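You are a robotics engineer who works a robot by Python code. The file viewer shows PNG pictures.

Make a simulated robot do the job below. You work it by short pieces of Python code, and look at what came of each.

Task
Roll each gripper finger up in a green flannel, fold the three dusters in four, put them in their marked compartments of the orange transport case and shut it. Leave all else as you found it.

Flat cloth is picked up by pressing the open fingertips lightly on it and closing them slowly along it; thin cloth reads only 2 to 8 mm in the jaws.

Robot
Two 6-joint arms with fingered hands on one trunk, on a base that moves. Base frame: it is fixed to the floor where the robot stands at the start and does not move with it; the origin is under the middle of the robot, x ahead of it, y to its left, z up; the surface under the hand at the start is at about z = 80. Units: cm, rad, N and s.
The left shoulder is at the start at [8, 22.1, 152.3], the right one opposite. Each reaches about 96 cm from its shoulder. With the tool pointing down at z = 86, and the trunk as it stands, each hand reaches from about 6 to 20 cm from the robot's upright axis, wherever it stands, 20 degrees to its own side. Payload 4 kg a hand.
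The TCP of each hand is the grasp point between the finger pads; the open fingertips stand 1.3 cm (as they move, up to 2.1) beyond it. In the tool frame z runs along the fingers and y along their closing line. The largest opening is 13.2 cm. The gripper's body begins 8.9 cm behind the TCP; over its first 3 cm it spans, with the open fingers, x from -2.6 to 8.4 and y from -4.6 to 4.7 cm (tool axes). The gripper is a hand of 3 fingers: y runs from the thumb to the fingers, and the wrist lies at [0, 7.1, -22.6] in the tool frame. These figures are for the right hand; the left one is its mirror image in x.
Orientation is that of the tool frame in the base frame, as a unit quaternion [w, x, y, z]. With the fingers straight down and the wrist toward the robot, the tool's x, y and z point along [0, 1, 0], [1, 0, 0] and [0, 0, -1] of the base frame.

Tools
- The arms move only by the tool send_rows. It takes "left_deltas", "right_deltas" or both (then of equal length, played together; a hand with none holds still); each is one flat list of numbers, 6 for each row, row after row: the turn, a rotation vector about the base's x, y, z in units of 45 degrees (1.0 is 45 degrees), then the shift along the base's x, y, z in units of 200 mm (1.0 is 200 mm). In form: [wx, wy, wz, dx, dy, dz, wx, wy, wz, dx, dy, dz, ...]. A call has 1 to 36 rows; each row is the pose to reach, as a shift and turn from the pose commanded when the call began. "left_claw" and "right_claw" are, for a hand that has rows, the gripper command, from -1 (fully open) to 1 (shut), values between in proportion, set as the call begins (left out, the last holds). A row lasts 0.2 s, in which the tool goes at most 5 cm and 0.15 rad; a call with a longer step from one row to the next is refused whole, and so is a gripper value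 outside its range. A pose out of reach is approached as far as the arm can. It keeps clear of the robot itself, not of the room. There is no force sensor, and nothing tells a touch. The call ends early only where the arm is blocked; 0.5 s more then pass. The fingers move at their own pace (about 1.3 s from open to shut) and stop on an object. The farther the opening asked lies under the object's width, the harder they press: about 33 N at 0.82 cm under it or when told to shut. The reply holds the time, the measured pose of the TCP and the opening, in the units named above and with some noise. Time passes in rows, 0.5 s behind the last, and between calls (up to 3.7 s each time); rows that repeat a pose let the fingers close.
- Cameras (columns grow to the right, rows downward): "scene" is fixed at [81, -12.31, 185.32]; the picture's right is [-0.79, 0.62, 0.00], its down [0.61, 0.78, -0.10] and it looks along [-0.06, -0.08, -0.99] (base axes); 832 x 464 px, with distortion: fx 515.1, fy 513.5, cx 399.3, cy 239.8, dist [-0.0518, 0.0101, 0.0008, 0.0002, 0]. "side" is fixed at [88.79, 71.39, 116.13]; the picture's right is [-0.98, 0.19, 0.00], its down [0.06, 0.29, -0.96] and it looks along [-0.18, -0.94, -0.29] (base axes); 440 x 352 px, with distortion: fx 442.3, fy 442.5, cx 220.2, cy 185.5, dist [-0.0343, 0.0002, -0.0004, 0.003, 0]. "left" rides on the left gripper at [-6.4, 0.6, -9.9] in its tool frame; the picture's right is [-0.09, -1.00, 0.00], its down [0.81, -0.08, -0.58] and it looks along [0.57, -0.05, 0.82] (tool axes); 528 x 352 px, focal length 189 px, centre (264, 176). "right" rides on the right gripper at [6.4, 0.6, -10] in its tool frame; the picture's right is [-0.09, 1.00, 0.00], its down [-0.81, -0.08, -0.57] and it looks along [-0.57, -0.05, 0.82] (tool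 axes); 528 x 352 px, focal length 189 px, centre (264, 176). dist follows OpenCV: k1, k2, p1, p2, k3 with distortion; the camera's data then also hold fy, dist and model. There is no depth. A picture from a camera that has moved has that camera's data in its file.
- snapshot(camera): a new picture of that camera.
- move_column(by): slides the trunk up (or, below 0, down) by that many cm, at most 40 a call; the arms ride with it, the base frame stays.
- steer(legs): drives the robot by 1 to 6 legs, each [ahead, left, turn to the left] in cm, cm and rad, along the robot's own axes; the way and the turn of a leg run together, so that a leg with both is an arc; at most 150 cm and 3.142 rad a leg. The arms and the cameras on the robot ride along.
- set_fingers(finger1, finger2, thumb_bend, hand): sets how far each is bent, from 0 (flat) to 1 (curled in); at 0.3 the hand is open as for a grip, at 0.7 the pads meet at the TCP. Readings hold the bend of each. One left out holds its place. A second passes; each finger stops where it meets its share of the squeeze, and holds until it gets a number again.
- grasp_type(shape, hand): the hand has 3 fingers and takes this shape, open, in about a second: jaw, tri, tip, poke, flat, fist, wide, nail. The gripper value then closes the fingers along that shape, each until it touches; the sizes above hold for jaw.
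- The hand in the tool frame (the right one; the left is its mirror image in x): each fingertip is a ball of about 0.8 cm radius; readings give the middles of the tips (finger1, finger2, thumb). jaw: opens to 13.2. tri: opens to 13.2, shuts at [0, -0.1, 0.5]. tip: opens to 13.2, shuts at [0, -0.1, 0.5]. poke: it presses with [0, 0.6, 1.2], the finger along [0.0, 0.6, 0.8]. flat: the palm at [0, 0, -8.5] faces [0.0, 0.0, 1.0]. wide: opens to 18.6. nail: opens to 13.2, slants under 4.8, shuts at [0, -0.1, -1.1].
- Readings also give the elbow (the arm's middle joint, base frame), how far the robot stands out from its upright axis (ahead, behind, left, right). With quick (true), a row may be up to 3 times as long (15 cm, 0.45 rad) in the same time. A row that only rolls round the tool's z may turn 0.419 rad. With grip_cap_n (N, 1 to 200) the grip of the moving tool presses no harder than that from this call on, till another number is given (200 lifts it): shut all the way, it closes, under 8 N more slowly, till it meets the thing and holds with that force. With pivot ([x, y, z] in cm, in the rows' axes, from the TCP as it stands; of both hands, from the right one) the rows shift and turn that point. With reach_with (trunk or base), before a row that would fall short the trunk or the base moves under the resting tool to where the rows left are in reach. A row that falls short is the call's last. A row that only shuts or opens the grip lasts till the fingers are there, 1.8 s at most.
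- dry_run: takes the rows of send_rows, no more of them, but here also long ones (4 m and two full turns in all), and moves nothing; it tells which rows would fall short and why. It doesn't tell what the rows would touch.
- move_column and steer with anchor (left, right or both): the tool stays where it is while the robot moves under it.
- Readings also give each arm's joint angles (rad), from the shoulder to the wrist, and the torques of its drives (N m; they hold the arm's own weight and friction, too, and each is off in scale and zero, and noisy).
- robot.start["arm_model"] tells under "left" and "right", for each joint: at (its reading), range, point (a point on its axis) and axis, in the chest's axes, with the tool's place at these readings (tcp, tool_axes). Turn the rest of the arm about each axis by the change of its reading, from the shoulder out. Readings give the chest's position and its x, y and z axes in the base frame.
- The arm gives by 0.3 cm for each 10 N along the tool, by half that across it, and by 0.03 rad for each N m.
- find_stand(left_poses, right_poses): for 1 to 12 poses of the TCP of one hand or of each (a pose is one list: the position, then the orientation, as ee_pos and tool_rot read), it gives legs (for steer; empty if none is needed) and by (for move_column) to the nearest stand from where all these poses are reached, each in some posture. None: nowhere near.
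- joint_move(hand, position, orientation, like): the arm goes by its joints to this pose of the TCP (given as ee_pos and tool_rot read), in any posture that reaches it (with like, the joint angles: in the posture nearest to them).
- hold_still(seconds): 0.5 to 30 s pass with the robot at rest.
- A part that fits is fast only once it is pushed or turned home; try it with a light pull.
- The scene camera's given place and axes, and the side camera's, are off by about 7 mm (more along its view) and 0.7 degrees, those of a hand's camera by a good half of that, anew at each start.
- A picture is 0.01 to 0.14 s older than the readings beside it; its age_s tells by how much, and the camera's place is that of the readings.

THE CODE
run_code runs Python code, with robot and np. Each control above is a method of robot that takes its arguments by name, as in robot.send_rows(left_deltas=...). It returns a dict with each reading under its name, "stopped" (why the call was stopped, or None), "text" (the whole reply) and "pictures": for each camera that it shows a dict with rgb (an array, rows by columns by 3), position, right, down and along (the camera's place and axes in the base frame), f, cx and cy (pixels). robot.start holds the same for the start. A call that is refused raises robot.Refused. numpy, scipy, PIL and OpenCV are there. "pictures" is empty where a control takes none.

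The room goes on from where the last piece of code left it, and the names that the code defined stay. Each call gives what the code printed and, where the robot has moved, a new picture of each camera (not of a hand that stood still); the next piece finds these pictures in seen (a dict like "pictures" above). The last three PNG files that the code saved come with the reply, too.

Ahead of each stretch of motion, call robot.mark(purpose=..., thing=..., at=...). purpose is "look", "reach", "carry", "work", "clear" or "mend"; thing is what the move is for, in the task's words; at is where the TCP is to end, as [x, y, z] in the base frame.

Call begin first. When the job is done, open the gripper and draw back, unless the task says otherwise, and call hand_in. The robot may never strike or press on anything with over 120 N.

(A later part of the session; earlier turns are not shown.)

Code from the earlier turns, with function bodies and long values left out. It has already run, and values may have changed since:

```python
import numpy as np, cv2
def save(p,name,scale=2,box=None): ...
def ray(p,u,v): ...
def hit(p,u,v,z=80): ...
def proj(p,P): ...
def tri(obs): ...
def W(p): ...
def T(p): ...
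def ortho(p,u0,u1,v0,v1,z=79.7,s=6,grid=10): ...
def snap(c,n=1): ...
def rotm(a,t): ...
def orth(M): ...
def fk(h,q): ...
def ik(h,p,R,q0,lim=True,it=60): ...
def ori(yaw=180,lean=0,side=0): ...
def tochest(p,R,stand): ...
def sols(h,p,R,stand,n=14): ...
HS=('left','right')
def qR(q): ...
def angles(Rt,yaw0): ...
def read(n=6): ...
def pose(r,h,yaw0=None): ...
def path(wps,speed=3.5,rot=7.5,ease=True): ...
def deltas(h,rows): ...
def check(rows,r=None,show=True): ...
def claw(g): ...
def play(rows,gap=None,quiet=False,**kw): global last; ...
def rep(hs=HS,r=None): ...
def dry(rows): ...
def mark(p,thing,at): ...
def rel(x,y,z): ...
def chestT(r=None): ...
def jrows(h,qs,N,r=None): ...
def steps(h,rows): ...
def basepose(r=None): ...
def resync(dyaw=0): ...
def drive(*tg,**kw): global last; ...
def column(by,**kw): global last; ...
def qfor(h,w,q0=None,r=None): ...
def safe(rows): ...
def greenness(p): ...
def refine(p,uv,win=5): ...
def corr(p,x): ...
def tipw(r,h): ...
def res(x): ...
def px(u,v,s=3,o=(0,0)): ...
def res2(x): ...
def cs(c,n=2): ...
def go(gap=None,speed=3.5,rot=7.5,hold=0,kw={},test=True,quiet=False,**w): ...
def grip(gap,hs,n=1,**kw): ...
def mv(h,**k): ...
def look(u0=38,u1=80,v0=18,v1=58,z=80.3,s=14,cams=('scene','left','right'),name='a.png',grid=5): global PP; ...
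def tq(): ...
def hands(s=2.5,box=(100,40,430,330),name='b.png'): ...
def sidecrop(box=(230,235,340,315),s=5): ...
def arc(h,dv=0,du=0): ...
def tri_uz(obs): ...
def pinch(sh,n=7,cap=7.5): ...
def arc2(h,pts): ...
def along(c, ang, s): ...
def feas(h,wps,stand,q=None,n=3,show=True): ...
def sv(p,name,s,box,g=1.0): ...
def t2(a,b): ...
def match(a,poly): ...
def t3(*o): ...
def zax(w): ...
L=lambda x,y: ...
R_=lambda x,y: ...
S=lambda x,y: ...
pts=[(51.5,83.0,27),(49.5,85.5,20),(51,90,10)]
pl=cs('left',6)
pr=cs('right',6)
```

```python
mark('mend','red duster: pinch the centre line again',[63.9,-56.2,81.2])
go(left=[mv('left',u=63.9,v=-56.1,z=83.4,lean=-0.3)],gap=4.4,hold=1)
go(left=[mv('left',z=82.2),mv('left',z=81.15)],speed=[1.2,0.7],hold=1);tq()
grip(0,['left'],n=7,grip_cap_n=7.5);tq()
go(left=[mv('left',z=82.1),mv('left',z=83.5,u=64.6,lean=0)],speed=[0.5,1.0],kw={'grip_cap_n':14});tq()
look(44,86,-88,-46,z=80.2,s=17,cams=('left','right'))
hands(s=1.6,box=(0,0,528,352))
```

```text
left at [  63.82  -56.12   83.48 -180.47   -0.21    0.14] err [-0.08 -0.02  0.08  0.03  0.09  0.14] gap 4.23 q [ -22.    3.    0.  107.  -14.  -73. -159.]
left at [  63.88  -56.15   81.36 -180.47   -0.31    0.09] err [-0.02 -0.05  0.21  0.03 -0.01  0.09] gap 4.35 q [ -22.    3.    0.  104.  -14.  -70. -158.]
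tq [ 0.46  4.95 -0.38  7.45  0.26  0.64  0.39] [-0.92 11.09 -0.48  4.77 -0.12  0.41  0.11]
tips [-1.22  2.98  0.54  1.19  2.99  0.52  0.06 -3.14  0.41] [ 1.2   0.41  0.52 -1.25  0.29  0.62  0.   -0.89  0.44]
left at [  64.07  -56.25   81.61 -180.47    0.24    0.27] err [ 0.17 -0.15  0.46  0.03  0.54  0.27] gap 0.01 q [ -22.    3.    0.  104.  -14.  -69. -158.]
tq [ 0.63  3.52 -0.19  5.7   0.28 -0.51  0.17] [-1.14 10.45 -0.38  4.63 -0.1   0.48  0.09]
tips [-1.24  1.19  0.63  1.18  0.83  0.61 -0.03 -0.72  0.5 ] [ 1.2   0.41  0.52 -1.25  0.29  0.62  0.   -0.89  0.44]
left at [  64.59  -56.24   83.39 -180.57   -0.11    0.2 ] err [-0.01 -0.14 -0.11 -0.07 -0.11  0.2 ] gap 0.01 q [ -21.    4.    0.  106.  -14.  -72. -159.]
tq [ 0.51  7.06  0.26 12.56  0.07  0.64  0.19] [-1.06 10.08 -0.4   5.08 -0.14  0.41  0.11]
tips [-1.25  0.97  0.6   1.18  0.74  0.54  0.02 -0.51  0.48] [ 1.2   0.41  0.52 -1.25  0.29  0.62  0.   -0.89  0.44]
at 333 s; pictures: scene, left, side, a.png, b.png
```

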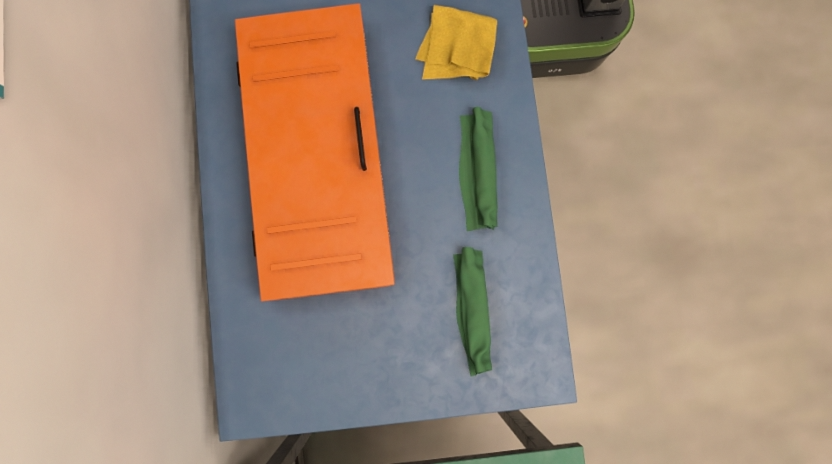

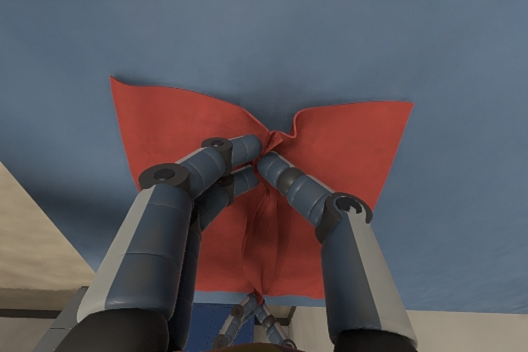

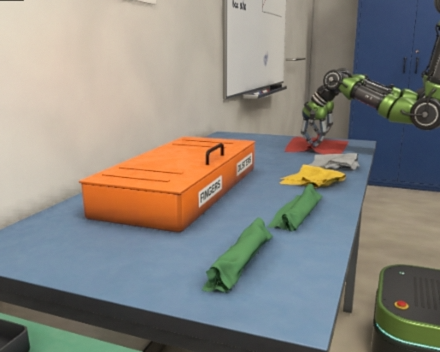

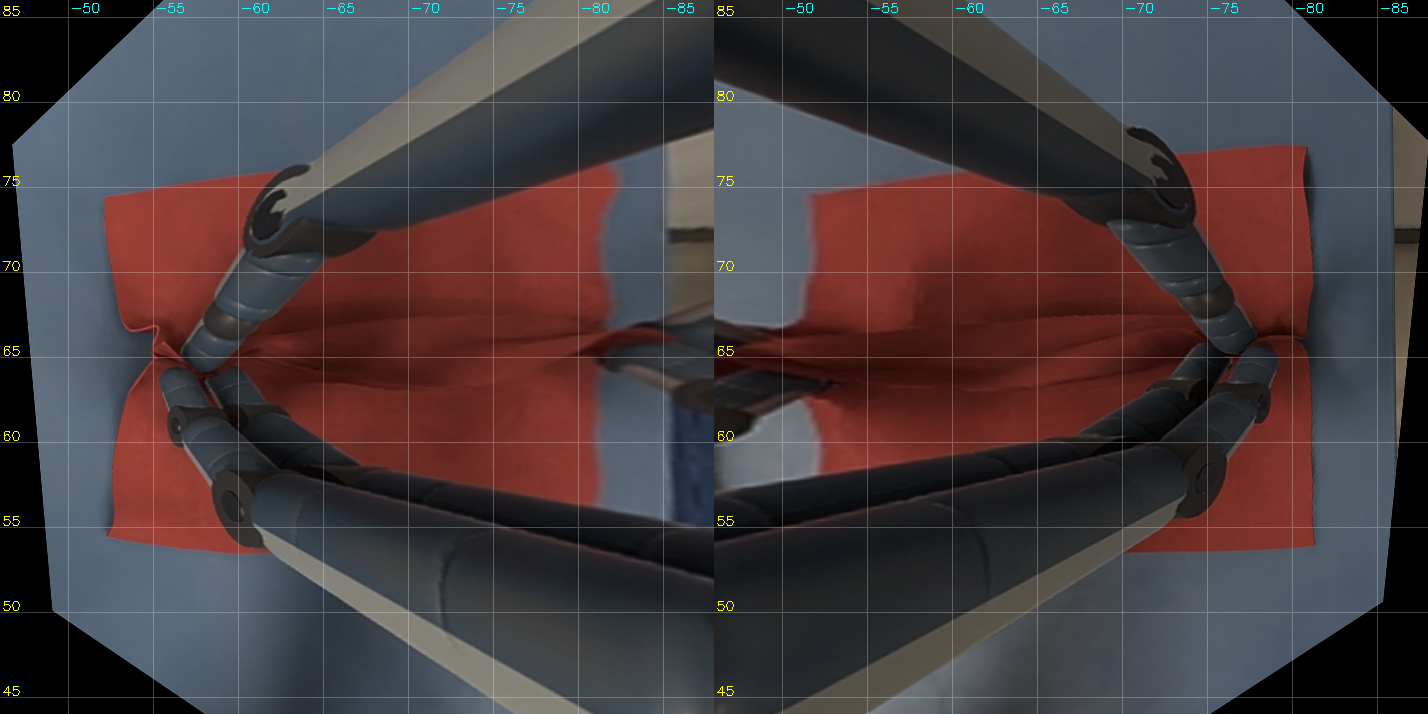

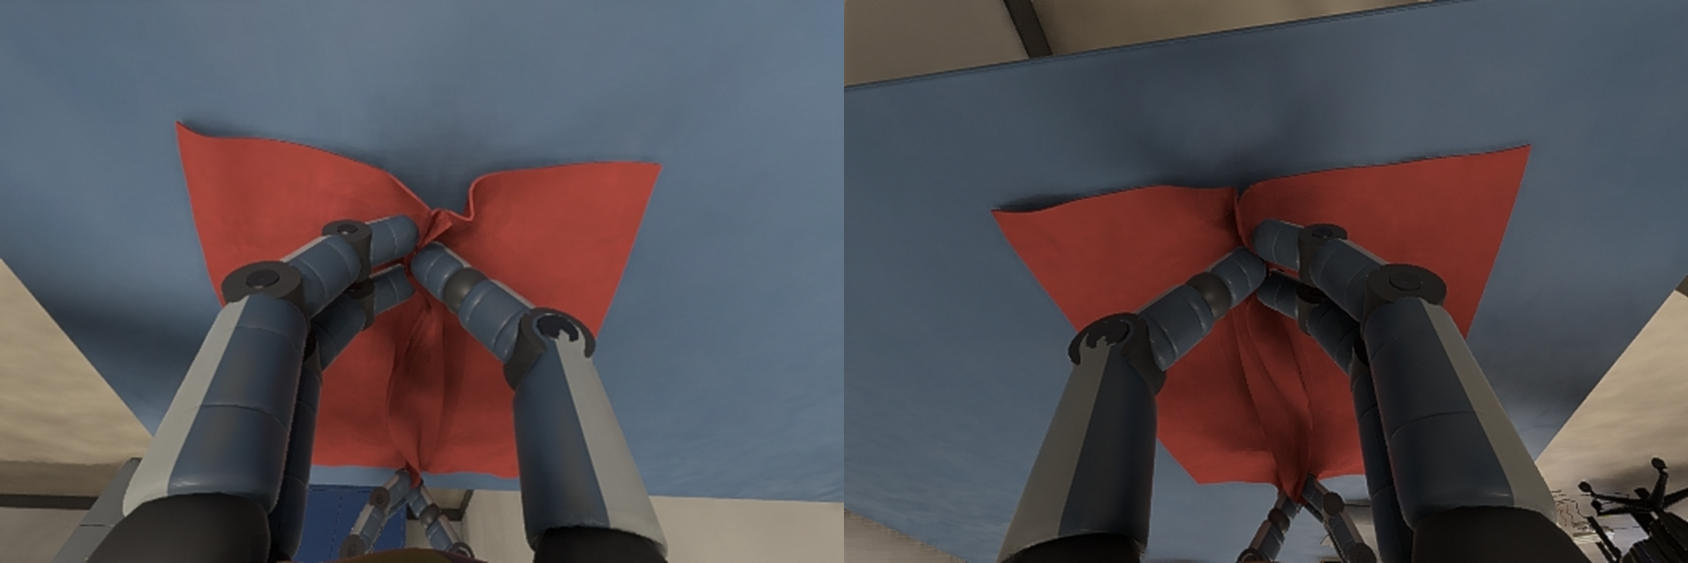

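```python
st=lambda zc:(12.2,-63.67,-0.19,zc)
for zc in (150,152,154):
    for cu in (60,62.5):
        print('--',zc,cu)
        pts=[(65,83.5+zc-135.1,0),(cu+9.3,97.5,0),(cu+8.3,94.5,4),(cu+4.3,89.7,13),(cu-1.7,84.4,22),(cu-6.2,82.2,27)]
        feas('left',[[u,-54.3,z,-180,l,0] for u,z,l in pts],st(zc));feas('right',[[u,-76.3,z,180,l,0] for u,z,l in pts],st(zc))
        feas('left',[[cu-8,-55,89,-170,5,0],[cu,-65.2,86,-90,0,0],[cu,-65.2,81.3,-90,0,1],[cu,-65.2,90,-92,0,0],[cu+1,-64,96,-120,0,0],[cu+5,-62,96,-180,0,0],[cu-6,-62,82.6,-180,33,0]],st(zc),q=np.radians([-25,-20,0,118,-25,-52,-148]))
```

```text
-- 150 60
left (12.2, -63.67, -0.19, 150) err 0.02 at 4.0 qmin [ -37.  -21.    0.   92.  -76.  -72. -163.] qmax [-17.  10.   0. 106. -12. -32. -90.]
right (12.2, -63.67, -0.19, 150) err 0.01 at 3.7 qmin [ -29.  -24.    0.   94.  -77.  -71. -167.] qmax [-13.   8.   0. 107.  -9. -26. -92.]
left (12.2, -63.67, -0.19, 150) err 0.02 at 4.3 qmin [ -53.  -17.    0.   51.  -84. -113. -150.] qmax [-28.  23.   0. 109. -19. -46. -51.]
-- 150 62.5
left (12.2, -63.67, -0.19, 150) err 0.02 at 4.0 qmin [ -33.  -18.    0.   90.  -75.  -72. -163.] qmax [-16.  13.   0. 106. -11. -30. -93.]
right (12.2, -63.67, -0.19, 150) err 0.01 at 3.7 qmin [ -26.  -20.    0.   92.  -75.  -71. -168.] qmax [-12.  12.   0. 107.  -8. -24. -96.]
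left (12.2, -63.67, -0.19, 150) err 0.02 at 4.3 qmin [ -49.  -14.    0.   43.  -84. -111. -152.] qmax [-27.  28.   0. 107. -18. -44. -50.]
-- 152 60
left (12.2, -63.67, -0.19, 152) err 0.02 at 4.0 qmin [ -37.  -20.    0.   88.  -81.  -72. -162.] qmax [-17.   9.   0. 106. -12. -30. -84.]
right (12.2, -63.67, -0.19, 152) err 0.02 at 3.7 qmin [ -29.  -22.    0.   89.  -84.  -71. -166.] qmax [-13.   8.   0. 107.  -9. -24. -85.]
left (12.2, -63.67, -0.19, 152) err 0.02 at 4.3 qmin [ -53.  -17.    0.   44.  -87. -110. -149.] qmax [-28.  25.   0. 106. -20. -44. -48.]
-- 152 62.5
left (12.2, -63.67, -0.19, 152) err 0.01 at 3.7 qmin [ -33.  -17.    0.   86.  -80.  -72. -163.] qmax [-16.  13.   0. 106. -11. -28. -87.]
right (12.2, -63.67, -0.19, 152) err 0.01 at 3.7 qmin [ -26.  -19.    0.   87.  -82.  -71. -167.] qmax [-12.  12.   0. 107.  -8. -22. -88.]
left (12.2, -63.67, -0.19, 152) err 0.02 at 4.3 qmin [ -49.  -13.    0.   34.  -88. -107. -151.] qmax [-27.  31.   0. 103. -19. -42. -47.]
-- 154 60
left (12.2, -63.67, -0.19, 154) err 0.02 at 3.7 qmin [ -37.  -18.    0.   83.  -86.  -72. -161.] qmax [-17.   9.   0. 106. -12. -29. -78.]
right (12.2, -63.67, -0.19, 154) err 0.01 at 3.3 qmin [ -29.  -21.    0.   84.  -90.  -71. -166.] qmax [-13.   8.   0. 107.  -9. -23. -77.]
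left (12.2, -63.67, -0.19, 154) err 0.02 at 4.3 qmin [ -53.  -16.    0.   34.  -90. -107. -148.] qmax [-28.  28.   0. 102. -20. -43. -45.]
-- 154 62.5
left (12.2, -63.67, -0.19, 154) err 0.02 at 3.7 qmin [ -33.  -15.    0.   80.  -86.  -72. -162.] qmax [-16.  12.   0. 106. -12. -27. -80.]
right (12.2, -63.67, -0.19, 154) err 0.02 at 3.7 qmin [ -26.  -17.    0.   82.  -90.  -71. -166.] qmax [-12.  11.   0. 107.  -9. -21. -79.]
left (12.2, -63.67, -0.19, 154) err 125.4 at 2.3 qmin [ -55.  -13.    0.    2.  -98.  -97. -127.] qmax [-30. 124.   0. 100. -31. -54. 172.]
at 333 s; pictures: none, as the robot has not moved
```

```python
mark('work','red duster: first fold',[56,-54.3,82.2])
column(15.7)
pts=[(70.3,97.5,0),(69.3,94.3,4),(65.3,89.5,13),(59.3,84.4,22),(54.8,82.2,27)]
go(left=[[u+1.2,-54.4,z,-180,l,0] for u,z,l in pts],right=[[u,-76.4,z,180,l,0] for u,z,l in pts],speed=[2,1.5,2,2,1.6])
look(46,76,-86,-46,z=80.4,s=18,cams=('left','right'))
hands(s=1.6,box=(0,0,528,352))
```

```text
None chest [ 12.49 -63.66 150.57]
left at [  56.15  -54.45   82.47 -179.88   27.17    0.02] err [ 0.15 -0.05  0.27  0.12  0.17  0.02] gap 0.01 q [-34. -18.   0.  90. -76. -32. -91.]
right at [ 54.84 -76.35  82.32 180.08  27.22   0.19] err [0.04 0.05 0.12 0.08 0.22 0.19] gap 0.01 q [-28. -22.   0.  92. -79. -26. -91.]
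at 341 s; pictures: scene, right, left, side, a.png, b.png
```

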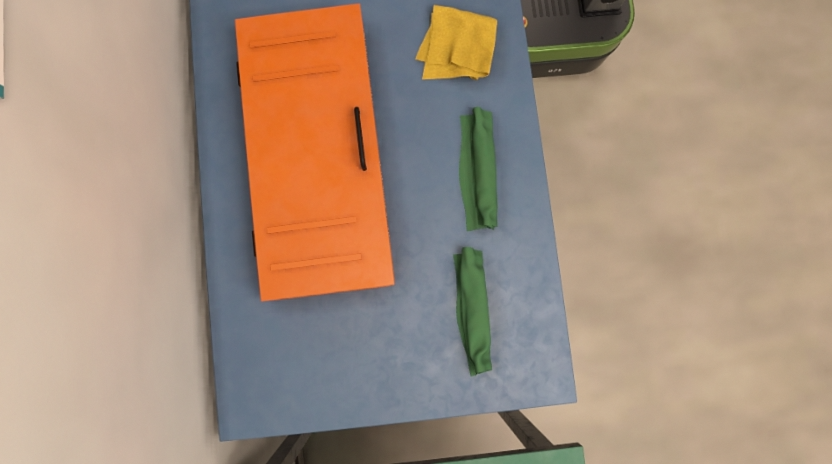

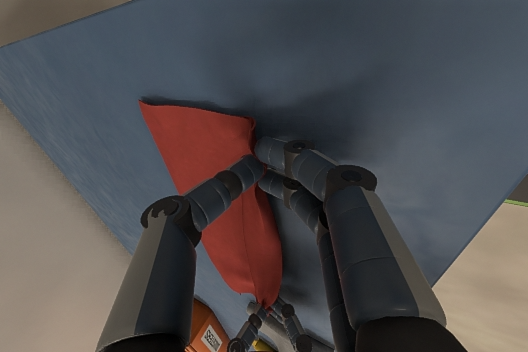

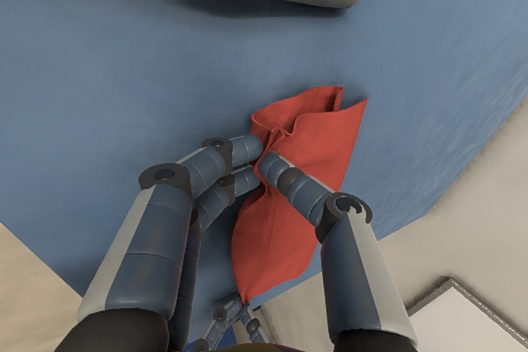

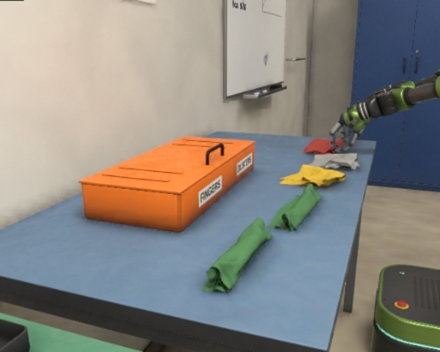

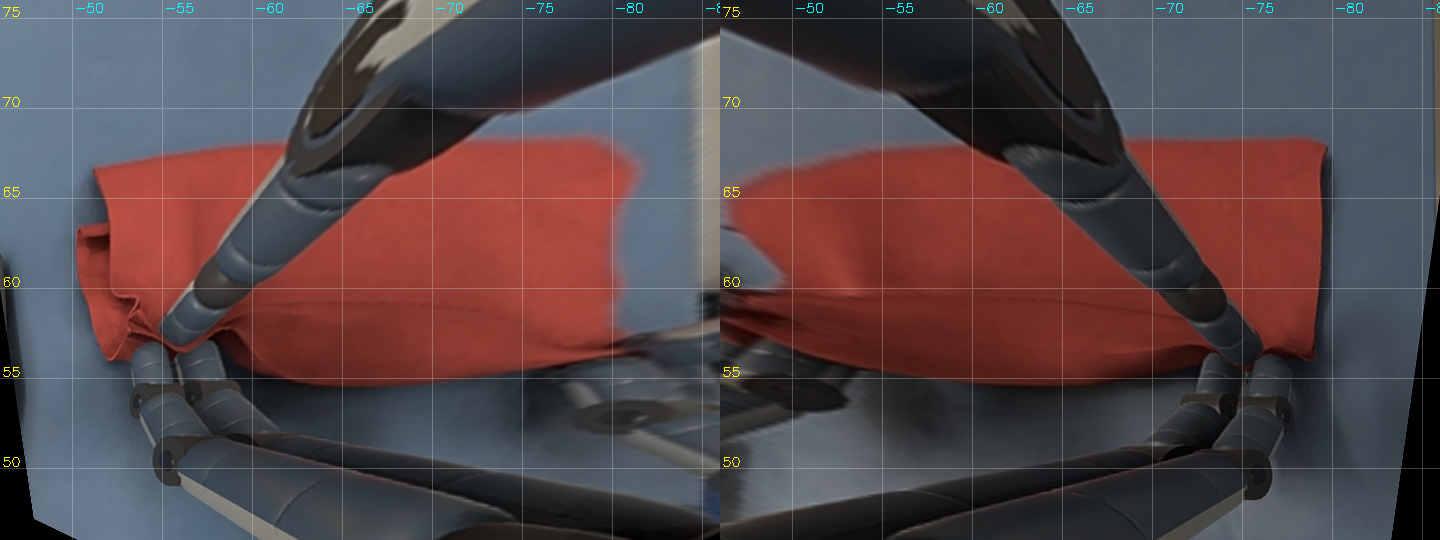

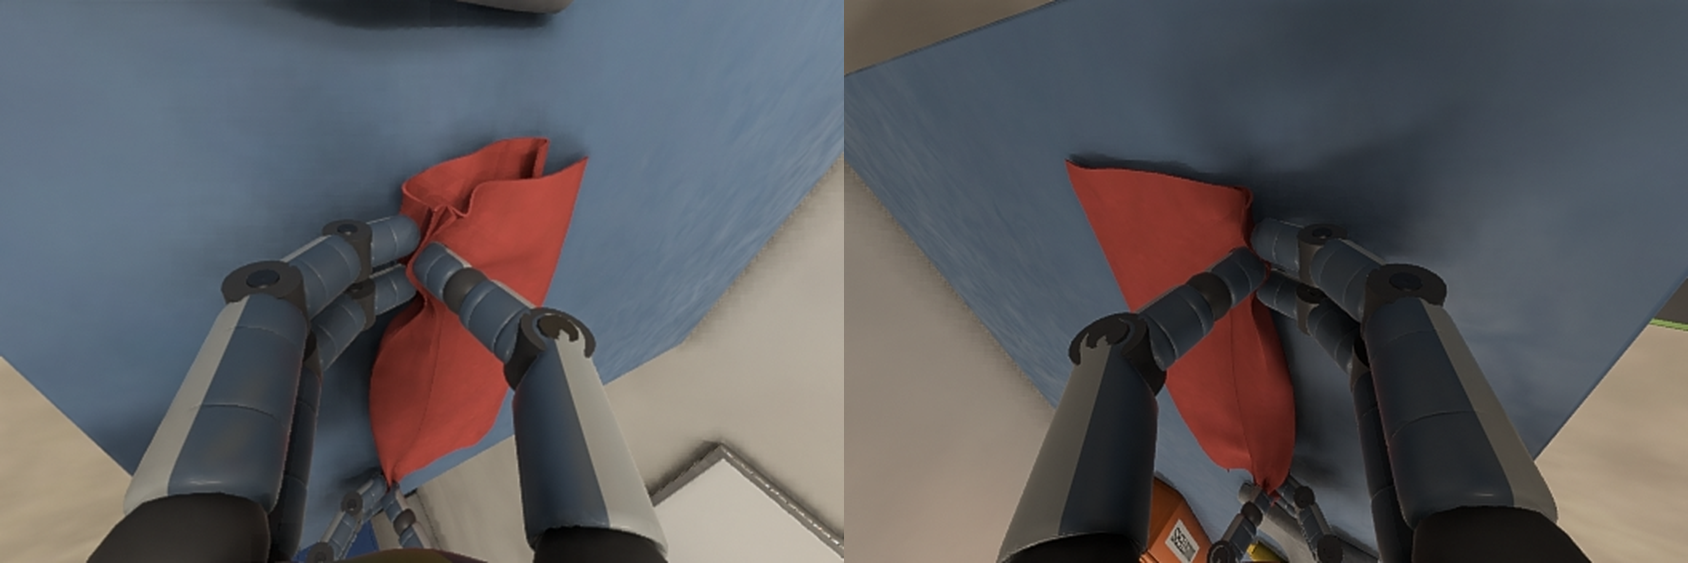

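```python
pl=cs('left',8);pr=cs('right',6);ps=cs('side',6)
sv(pl,'a.png',9,(240,70,380,170),0.8);sv(ps,'b.png',14,(295,128,365,165),0.8)
```

```text
at 341 s; pictures: a.png, b.png
```

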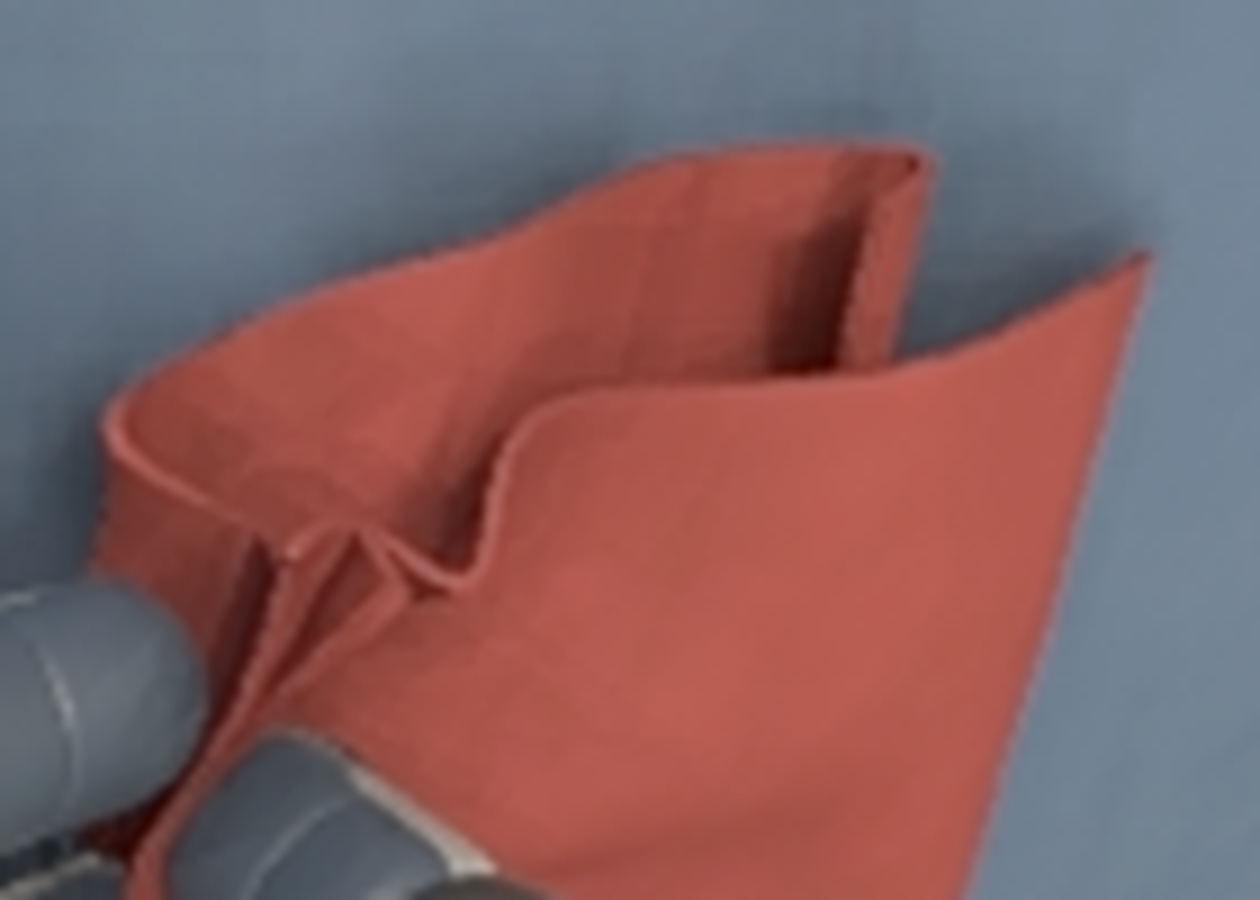

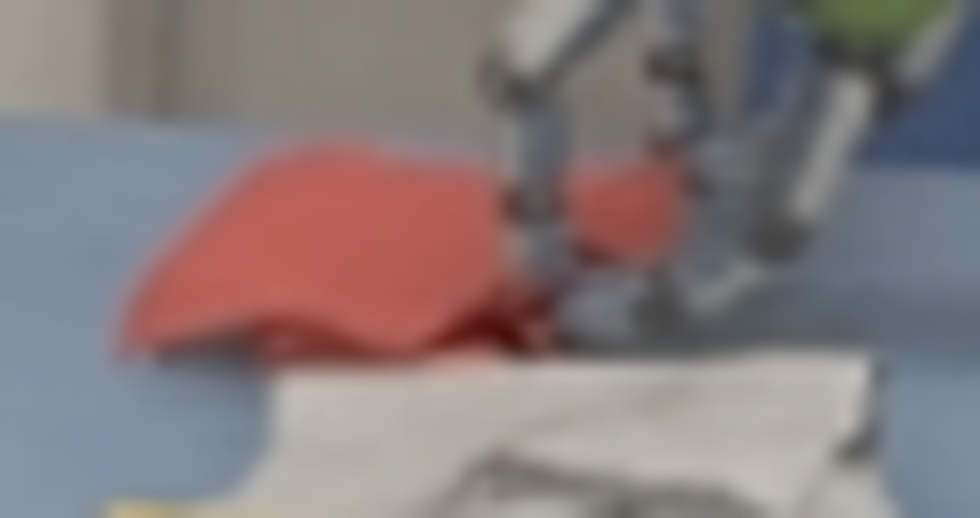

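```python
mark('mend','red duster: let the rolled edge fall open',[67.5,-54.4,95.5])
pts=[(58.5,85.5,20),(63.5,91,10),(67,95.8,2)]
go(left=[[u+0.8,-54.4,z,-180,l,0] for u,z,l in pts],right=[[u,-76.4,z,180,l,0] for u,z,l in pts],speed=[2,2.2,1.8],hold=2)
pl=cs('left',4);pr=cs('right',4);ps=cs('side',6)
sv(pl,'a.png',4,(130,20,400,260),0.8);sv(pr,'c.png',4,(130,20,400,260),0.6);sv(ps,'b.png',12,(275,85,365,165),0.8)
```

```text
left at [  67.91  -54.55   96.17 -179.9     2.01   -0.33] err [ 0.11 -0.15  0.37  0.1   0.01 -0.33] gap 0.01 q [ -18.    6.    0.   98.  -14.  -64. -160.]
right at [ 67.17 -76.33  95.93 180.1    2.1   -0.02] err [ 0.17  0.07  0.13  0.1   0.1  -0.02] gap 0.01 q [ -14.    3.    0.  102.  -10.  -63. -165.]
at 345 s; pictures: scene, right, left, side, a.png, c.png, b.png
```

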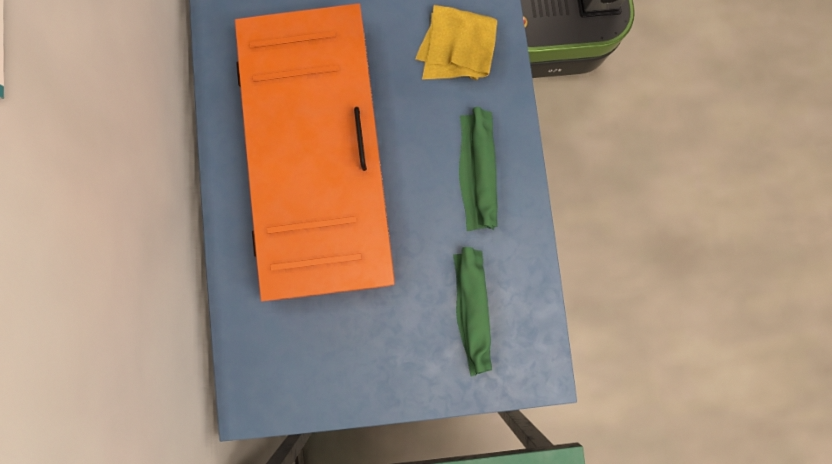

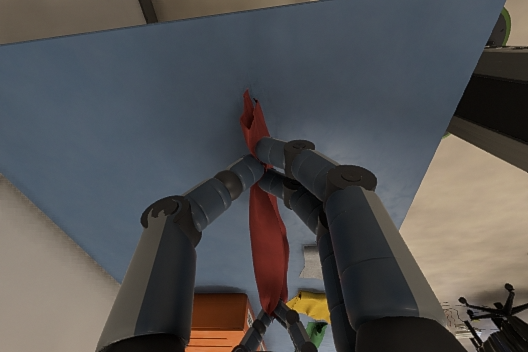

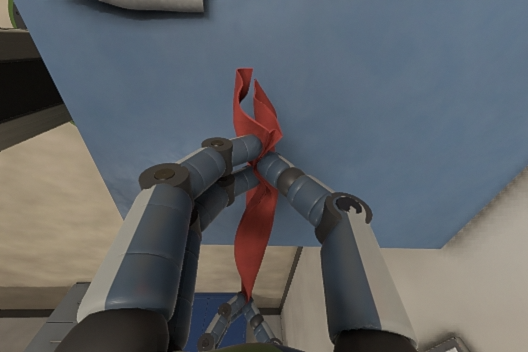

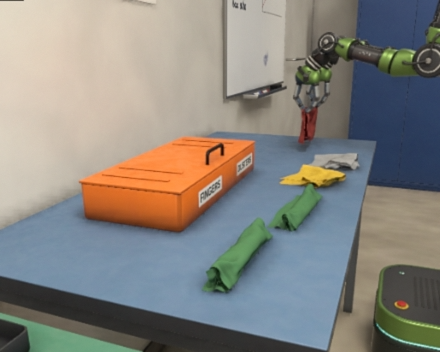

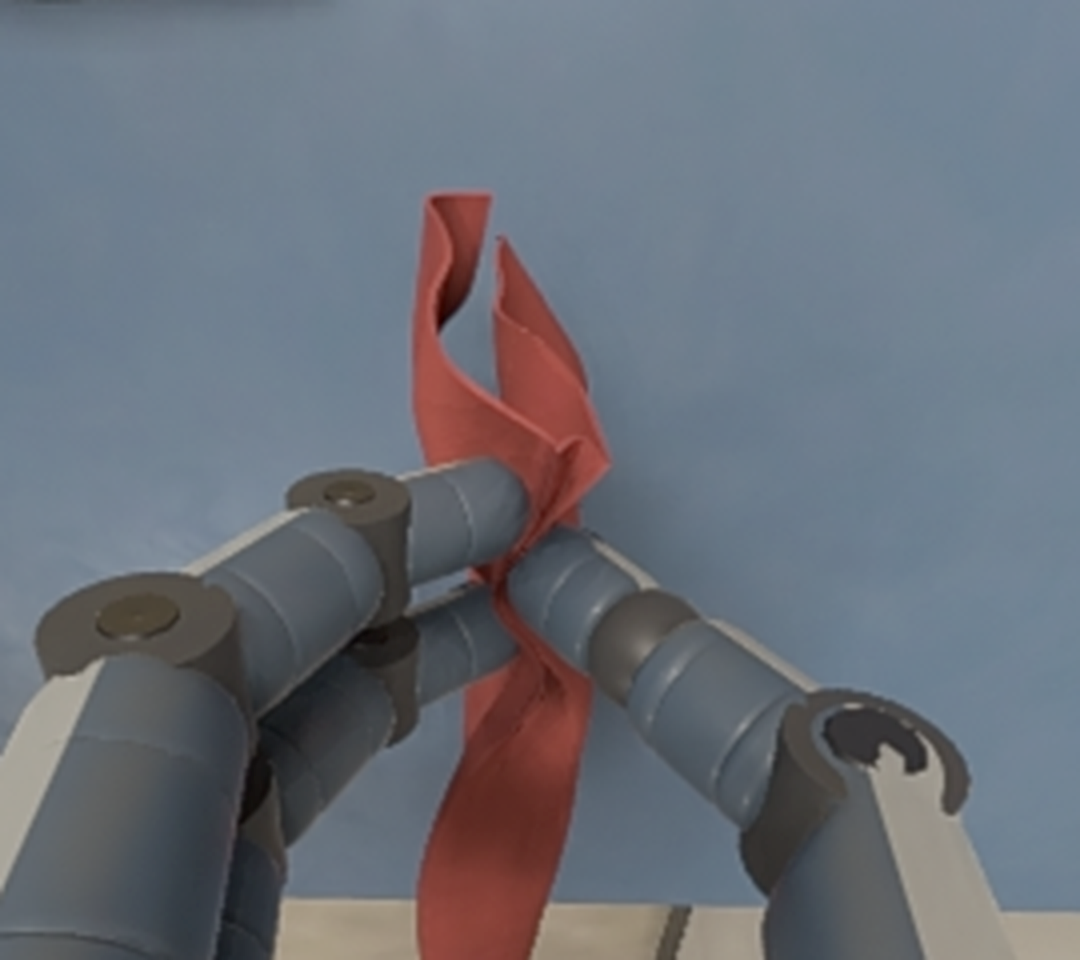

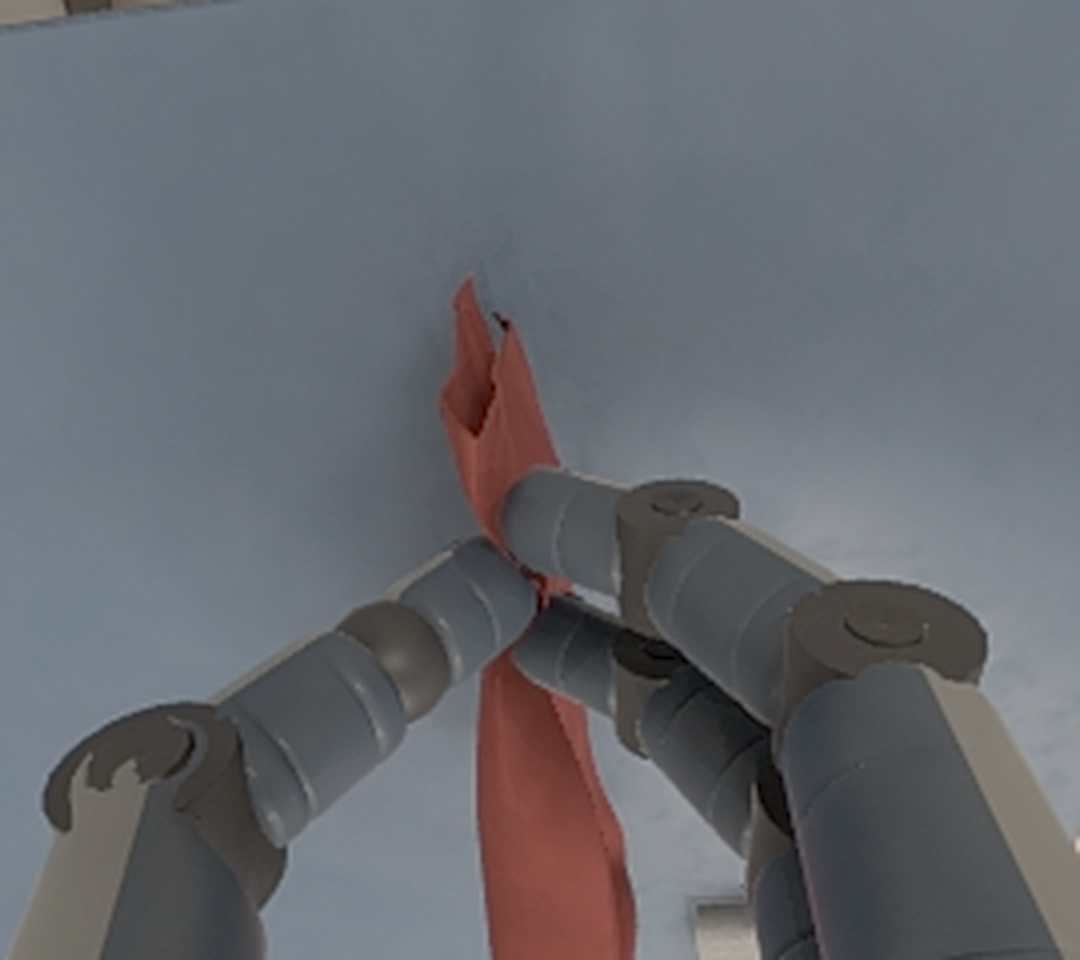

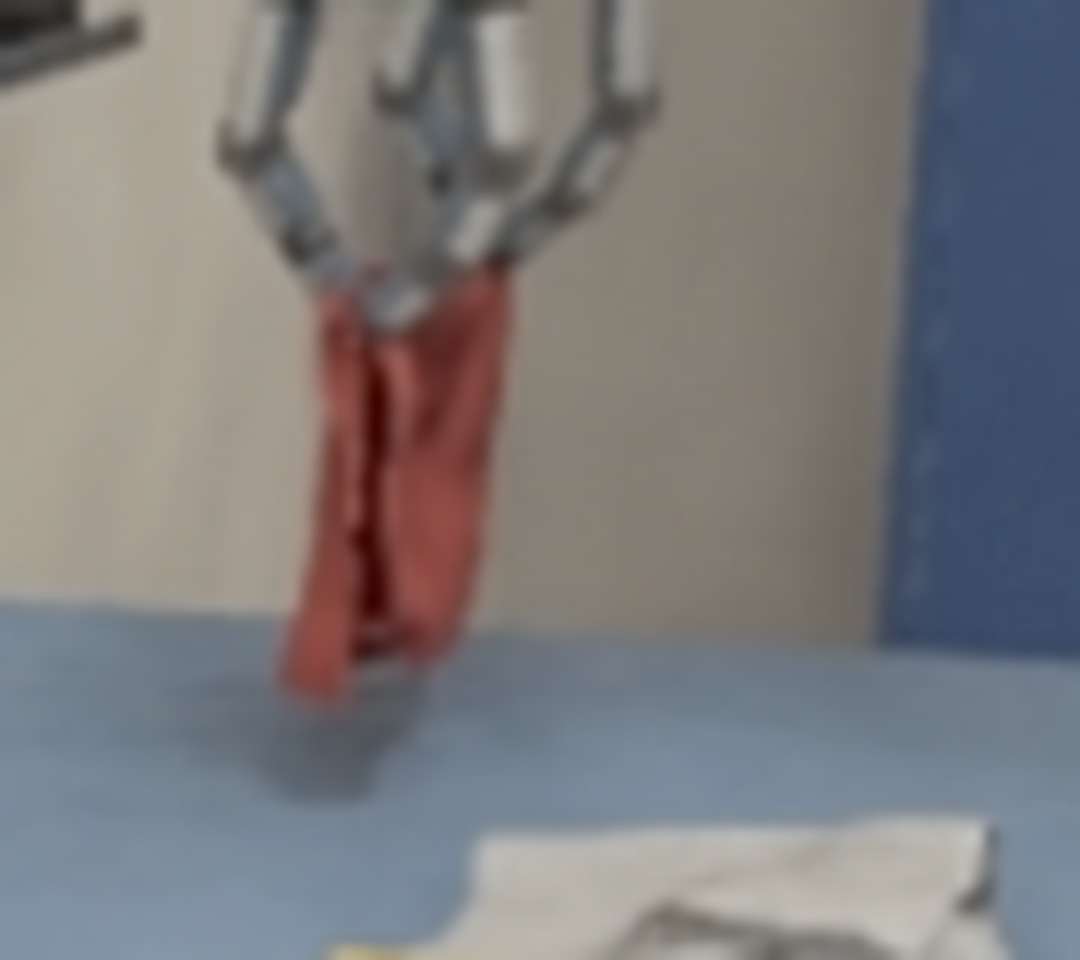

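```python
pts=[(58,96,2),(53,95.3,0),(53.6,93,-3),(57.6,88.7,-12),(63,84.3,-20),(67.3,82.2,-25)]
wl=[[u-0.8*min(1,i/2),-54.4,z,-178,l,0] for i,(u,z,l) in enumerate(pts)];wr=[[u,-76.5,z,178,l,0] for u,z,l in pts]
rows=path({'left':wl,'right':wr},[2.6,1.8,1.2,1.7,1.8,1.5]);check(rows)
if safe(rows):
    mark('work','red duster: first fold',wl[-1]);play(rows)
    look(46,76,-86,-46,z=80.4,s=18,cams=('left','right'))
    hands(s=1.6,box=(0,0,528,352))
```

```text
left 21 rows; err 0.02 at 0 qmin [ -27.  -14.    0.   50.  -20.  -69. -161.] qmax [ -15.   25.    0.  118.   -6.  -61. -150.] maxstep 7.0 elbow zmin 113.0 wrist umax 69.6
right 21 rows; err 0.01 at 0 qmin [ -20.  -16.    0.   50.  -16.  -68. -166.] qmax [ -11.   25.    0.  119.   -5.  -60. -156.] maxstep 7.0 elbow zmin 113.0 wrist umax 70.4
wrist dist min 21.6
left at [  66.51  -54.46   82.41 -177.79  -24.69   -0.2 ] err [ 0.01 -0.06  0.21  0.21  0.31 -0.2 ] gap 0.01 q [ -15.   23.    0.   53.   -6.  -62. -161.]
right at [ 67.29 -76.55  82.26 178.27 -24.89   0.03] err [-0.01 -0.05  0.06  0.27  0.11  0.03] gap 0.01 q [ -11.   23.    0.   53.   -5.  -61. -166.]
at 350 s; pictures: scene, right, left, side, a.png, b.png
```

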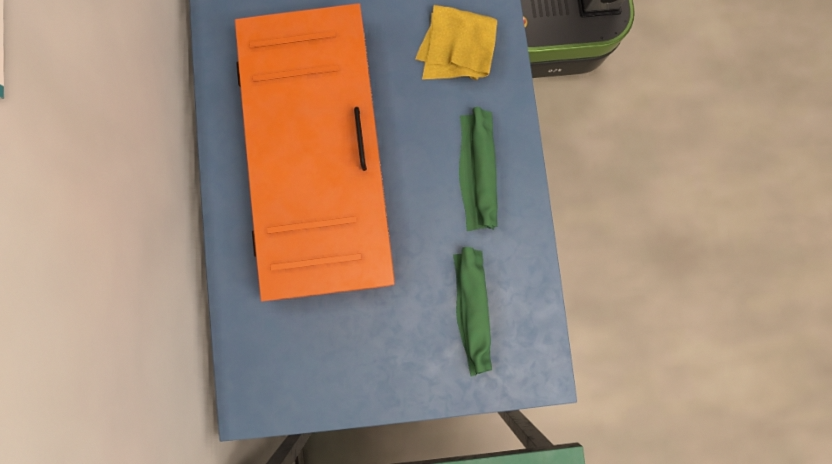

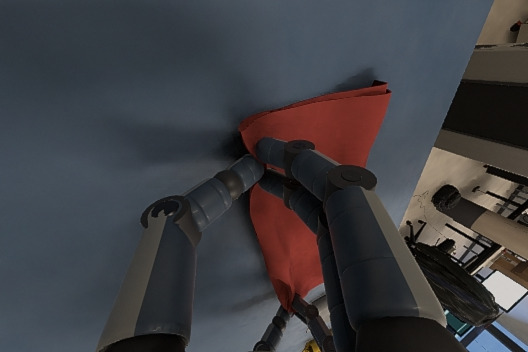

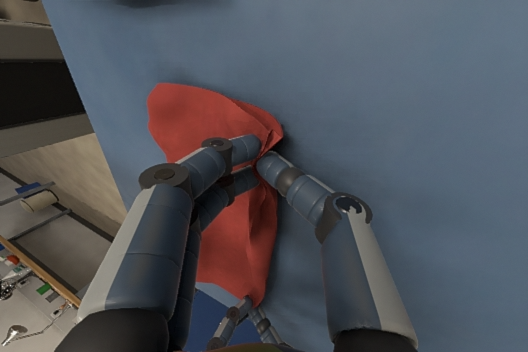

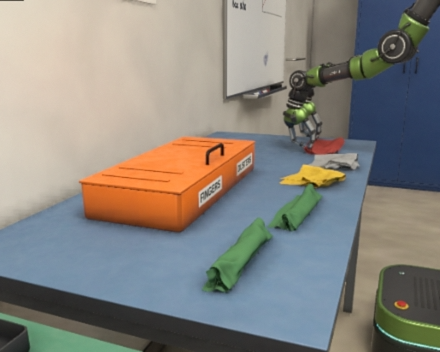

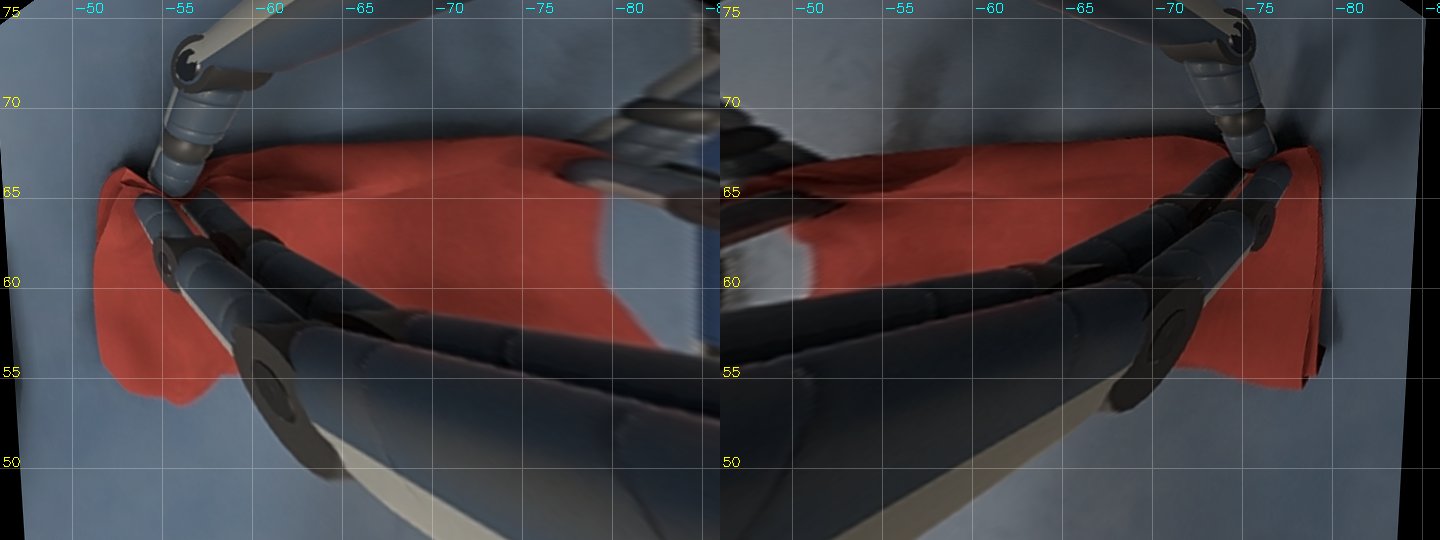

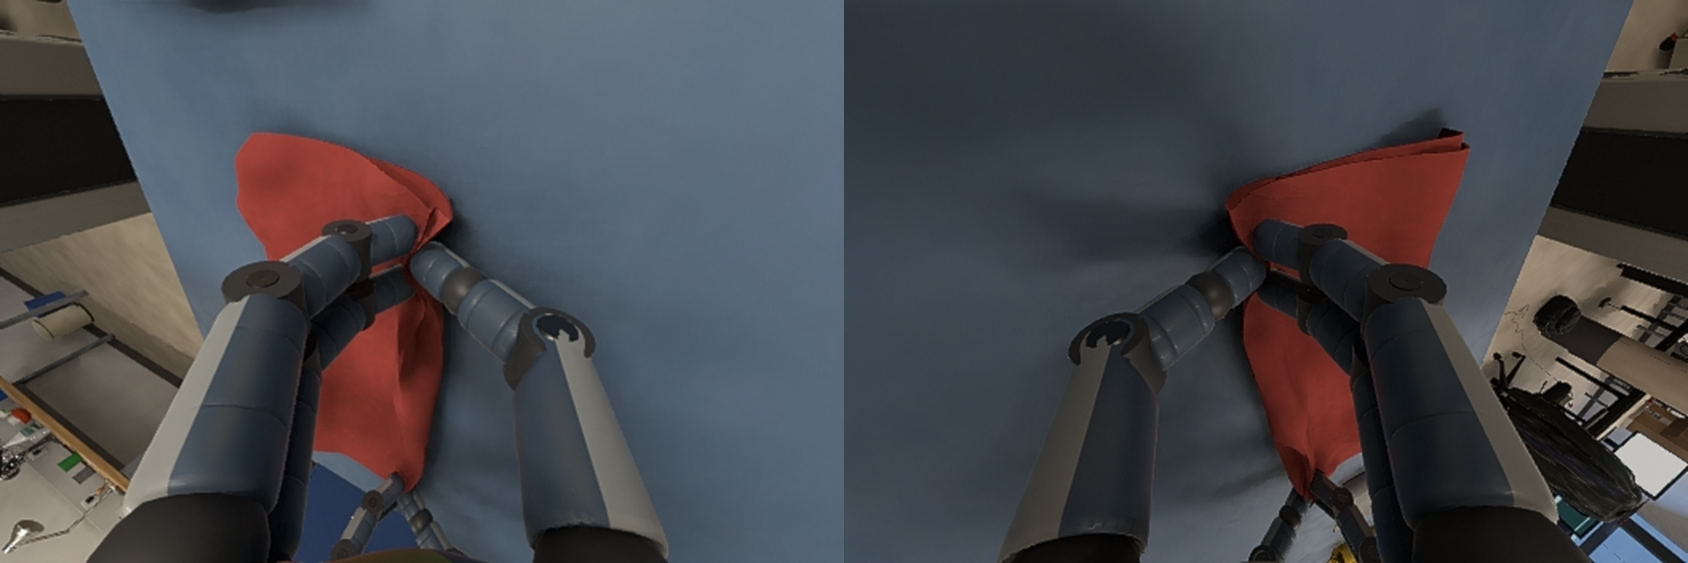

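```python
mark('clear','red duster',[69,-54.4,89])
go(left=[mv('left',du=0.5,dz=0.15)],right=[mv('right',du=0.5,dz=0.15)],gap=3.0,hold=1)
go(left=[mv('left',u=69.3,z=83.3,lean=-20),mv('left',u=70,z=86,lean=-12),mv('left',u=67,z=89,lean=-3)],right=[mv('right',u=70,z=83.3,lean=-20),mv('right',u=70.7,z=86,lean=-12),mv('right',u=68,z=89,lean=-3)],speed=[1.4,1.8,2.5])
look(46,76,-86,-46,z=80.4,s=18,cams=('left','right'))
hands(s=1.6,box=(0,0,528,352))
ps=cs('side',6);sv(ps,'c.png',14,(295,128,365,165),0.8)
```

```text
left at [  66.97  -54.44   82.65 -177.92  -24.9    -0.34] err [-0.03 -0.04  0.3   0.08  0.1  -0.34] gap 3.06 q [ -15.   24.    0.   52.   -6.  -62. -161.]
right at [ 67.94 -76.47  82.42 178.27 -24.89   0.03] err [0.14 0.03 0.07 0.27 0.11 0.03] gap 3.09 q [ -11.   25.    0.   52.   -5.  -61. -166.]
left at [  66.9   -54.48   89.37 -177.8    -3.08   -0.06] err [-0.1  -0.08  0.37  0.2  -0.08 -0.06] gap 3.05 q [ -18.    7.    0.   87.  -14.  -59. -156.]
right at [ 68.03 -76.42  89.01 178.24  -3.17  -0.23] err [ 0.03  0.08  0.01  0.24 -0.17 -0.23] gap 3.03 q [ -13.    7.    0.   86.  -10.  -58. -163.]
at 353 s; pictures: scene, right, left, side, a.png, b.png, c.png
```

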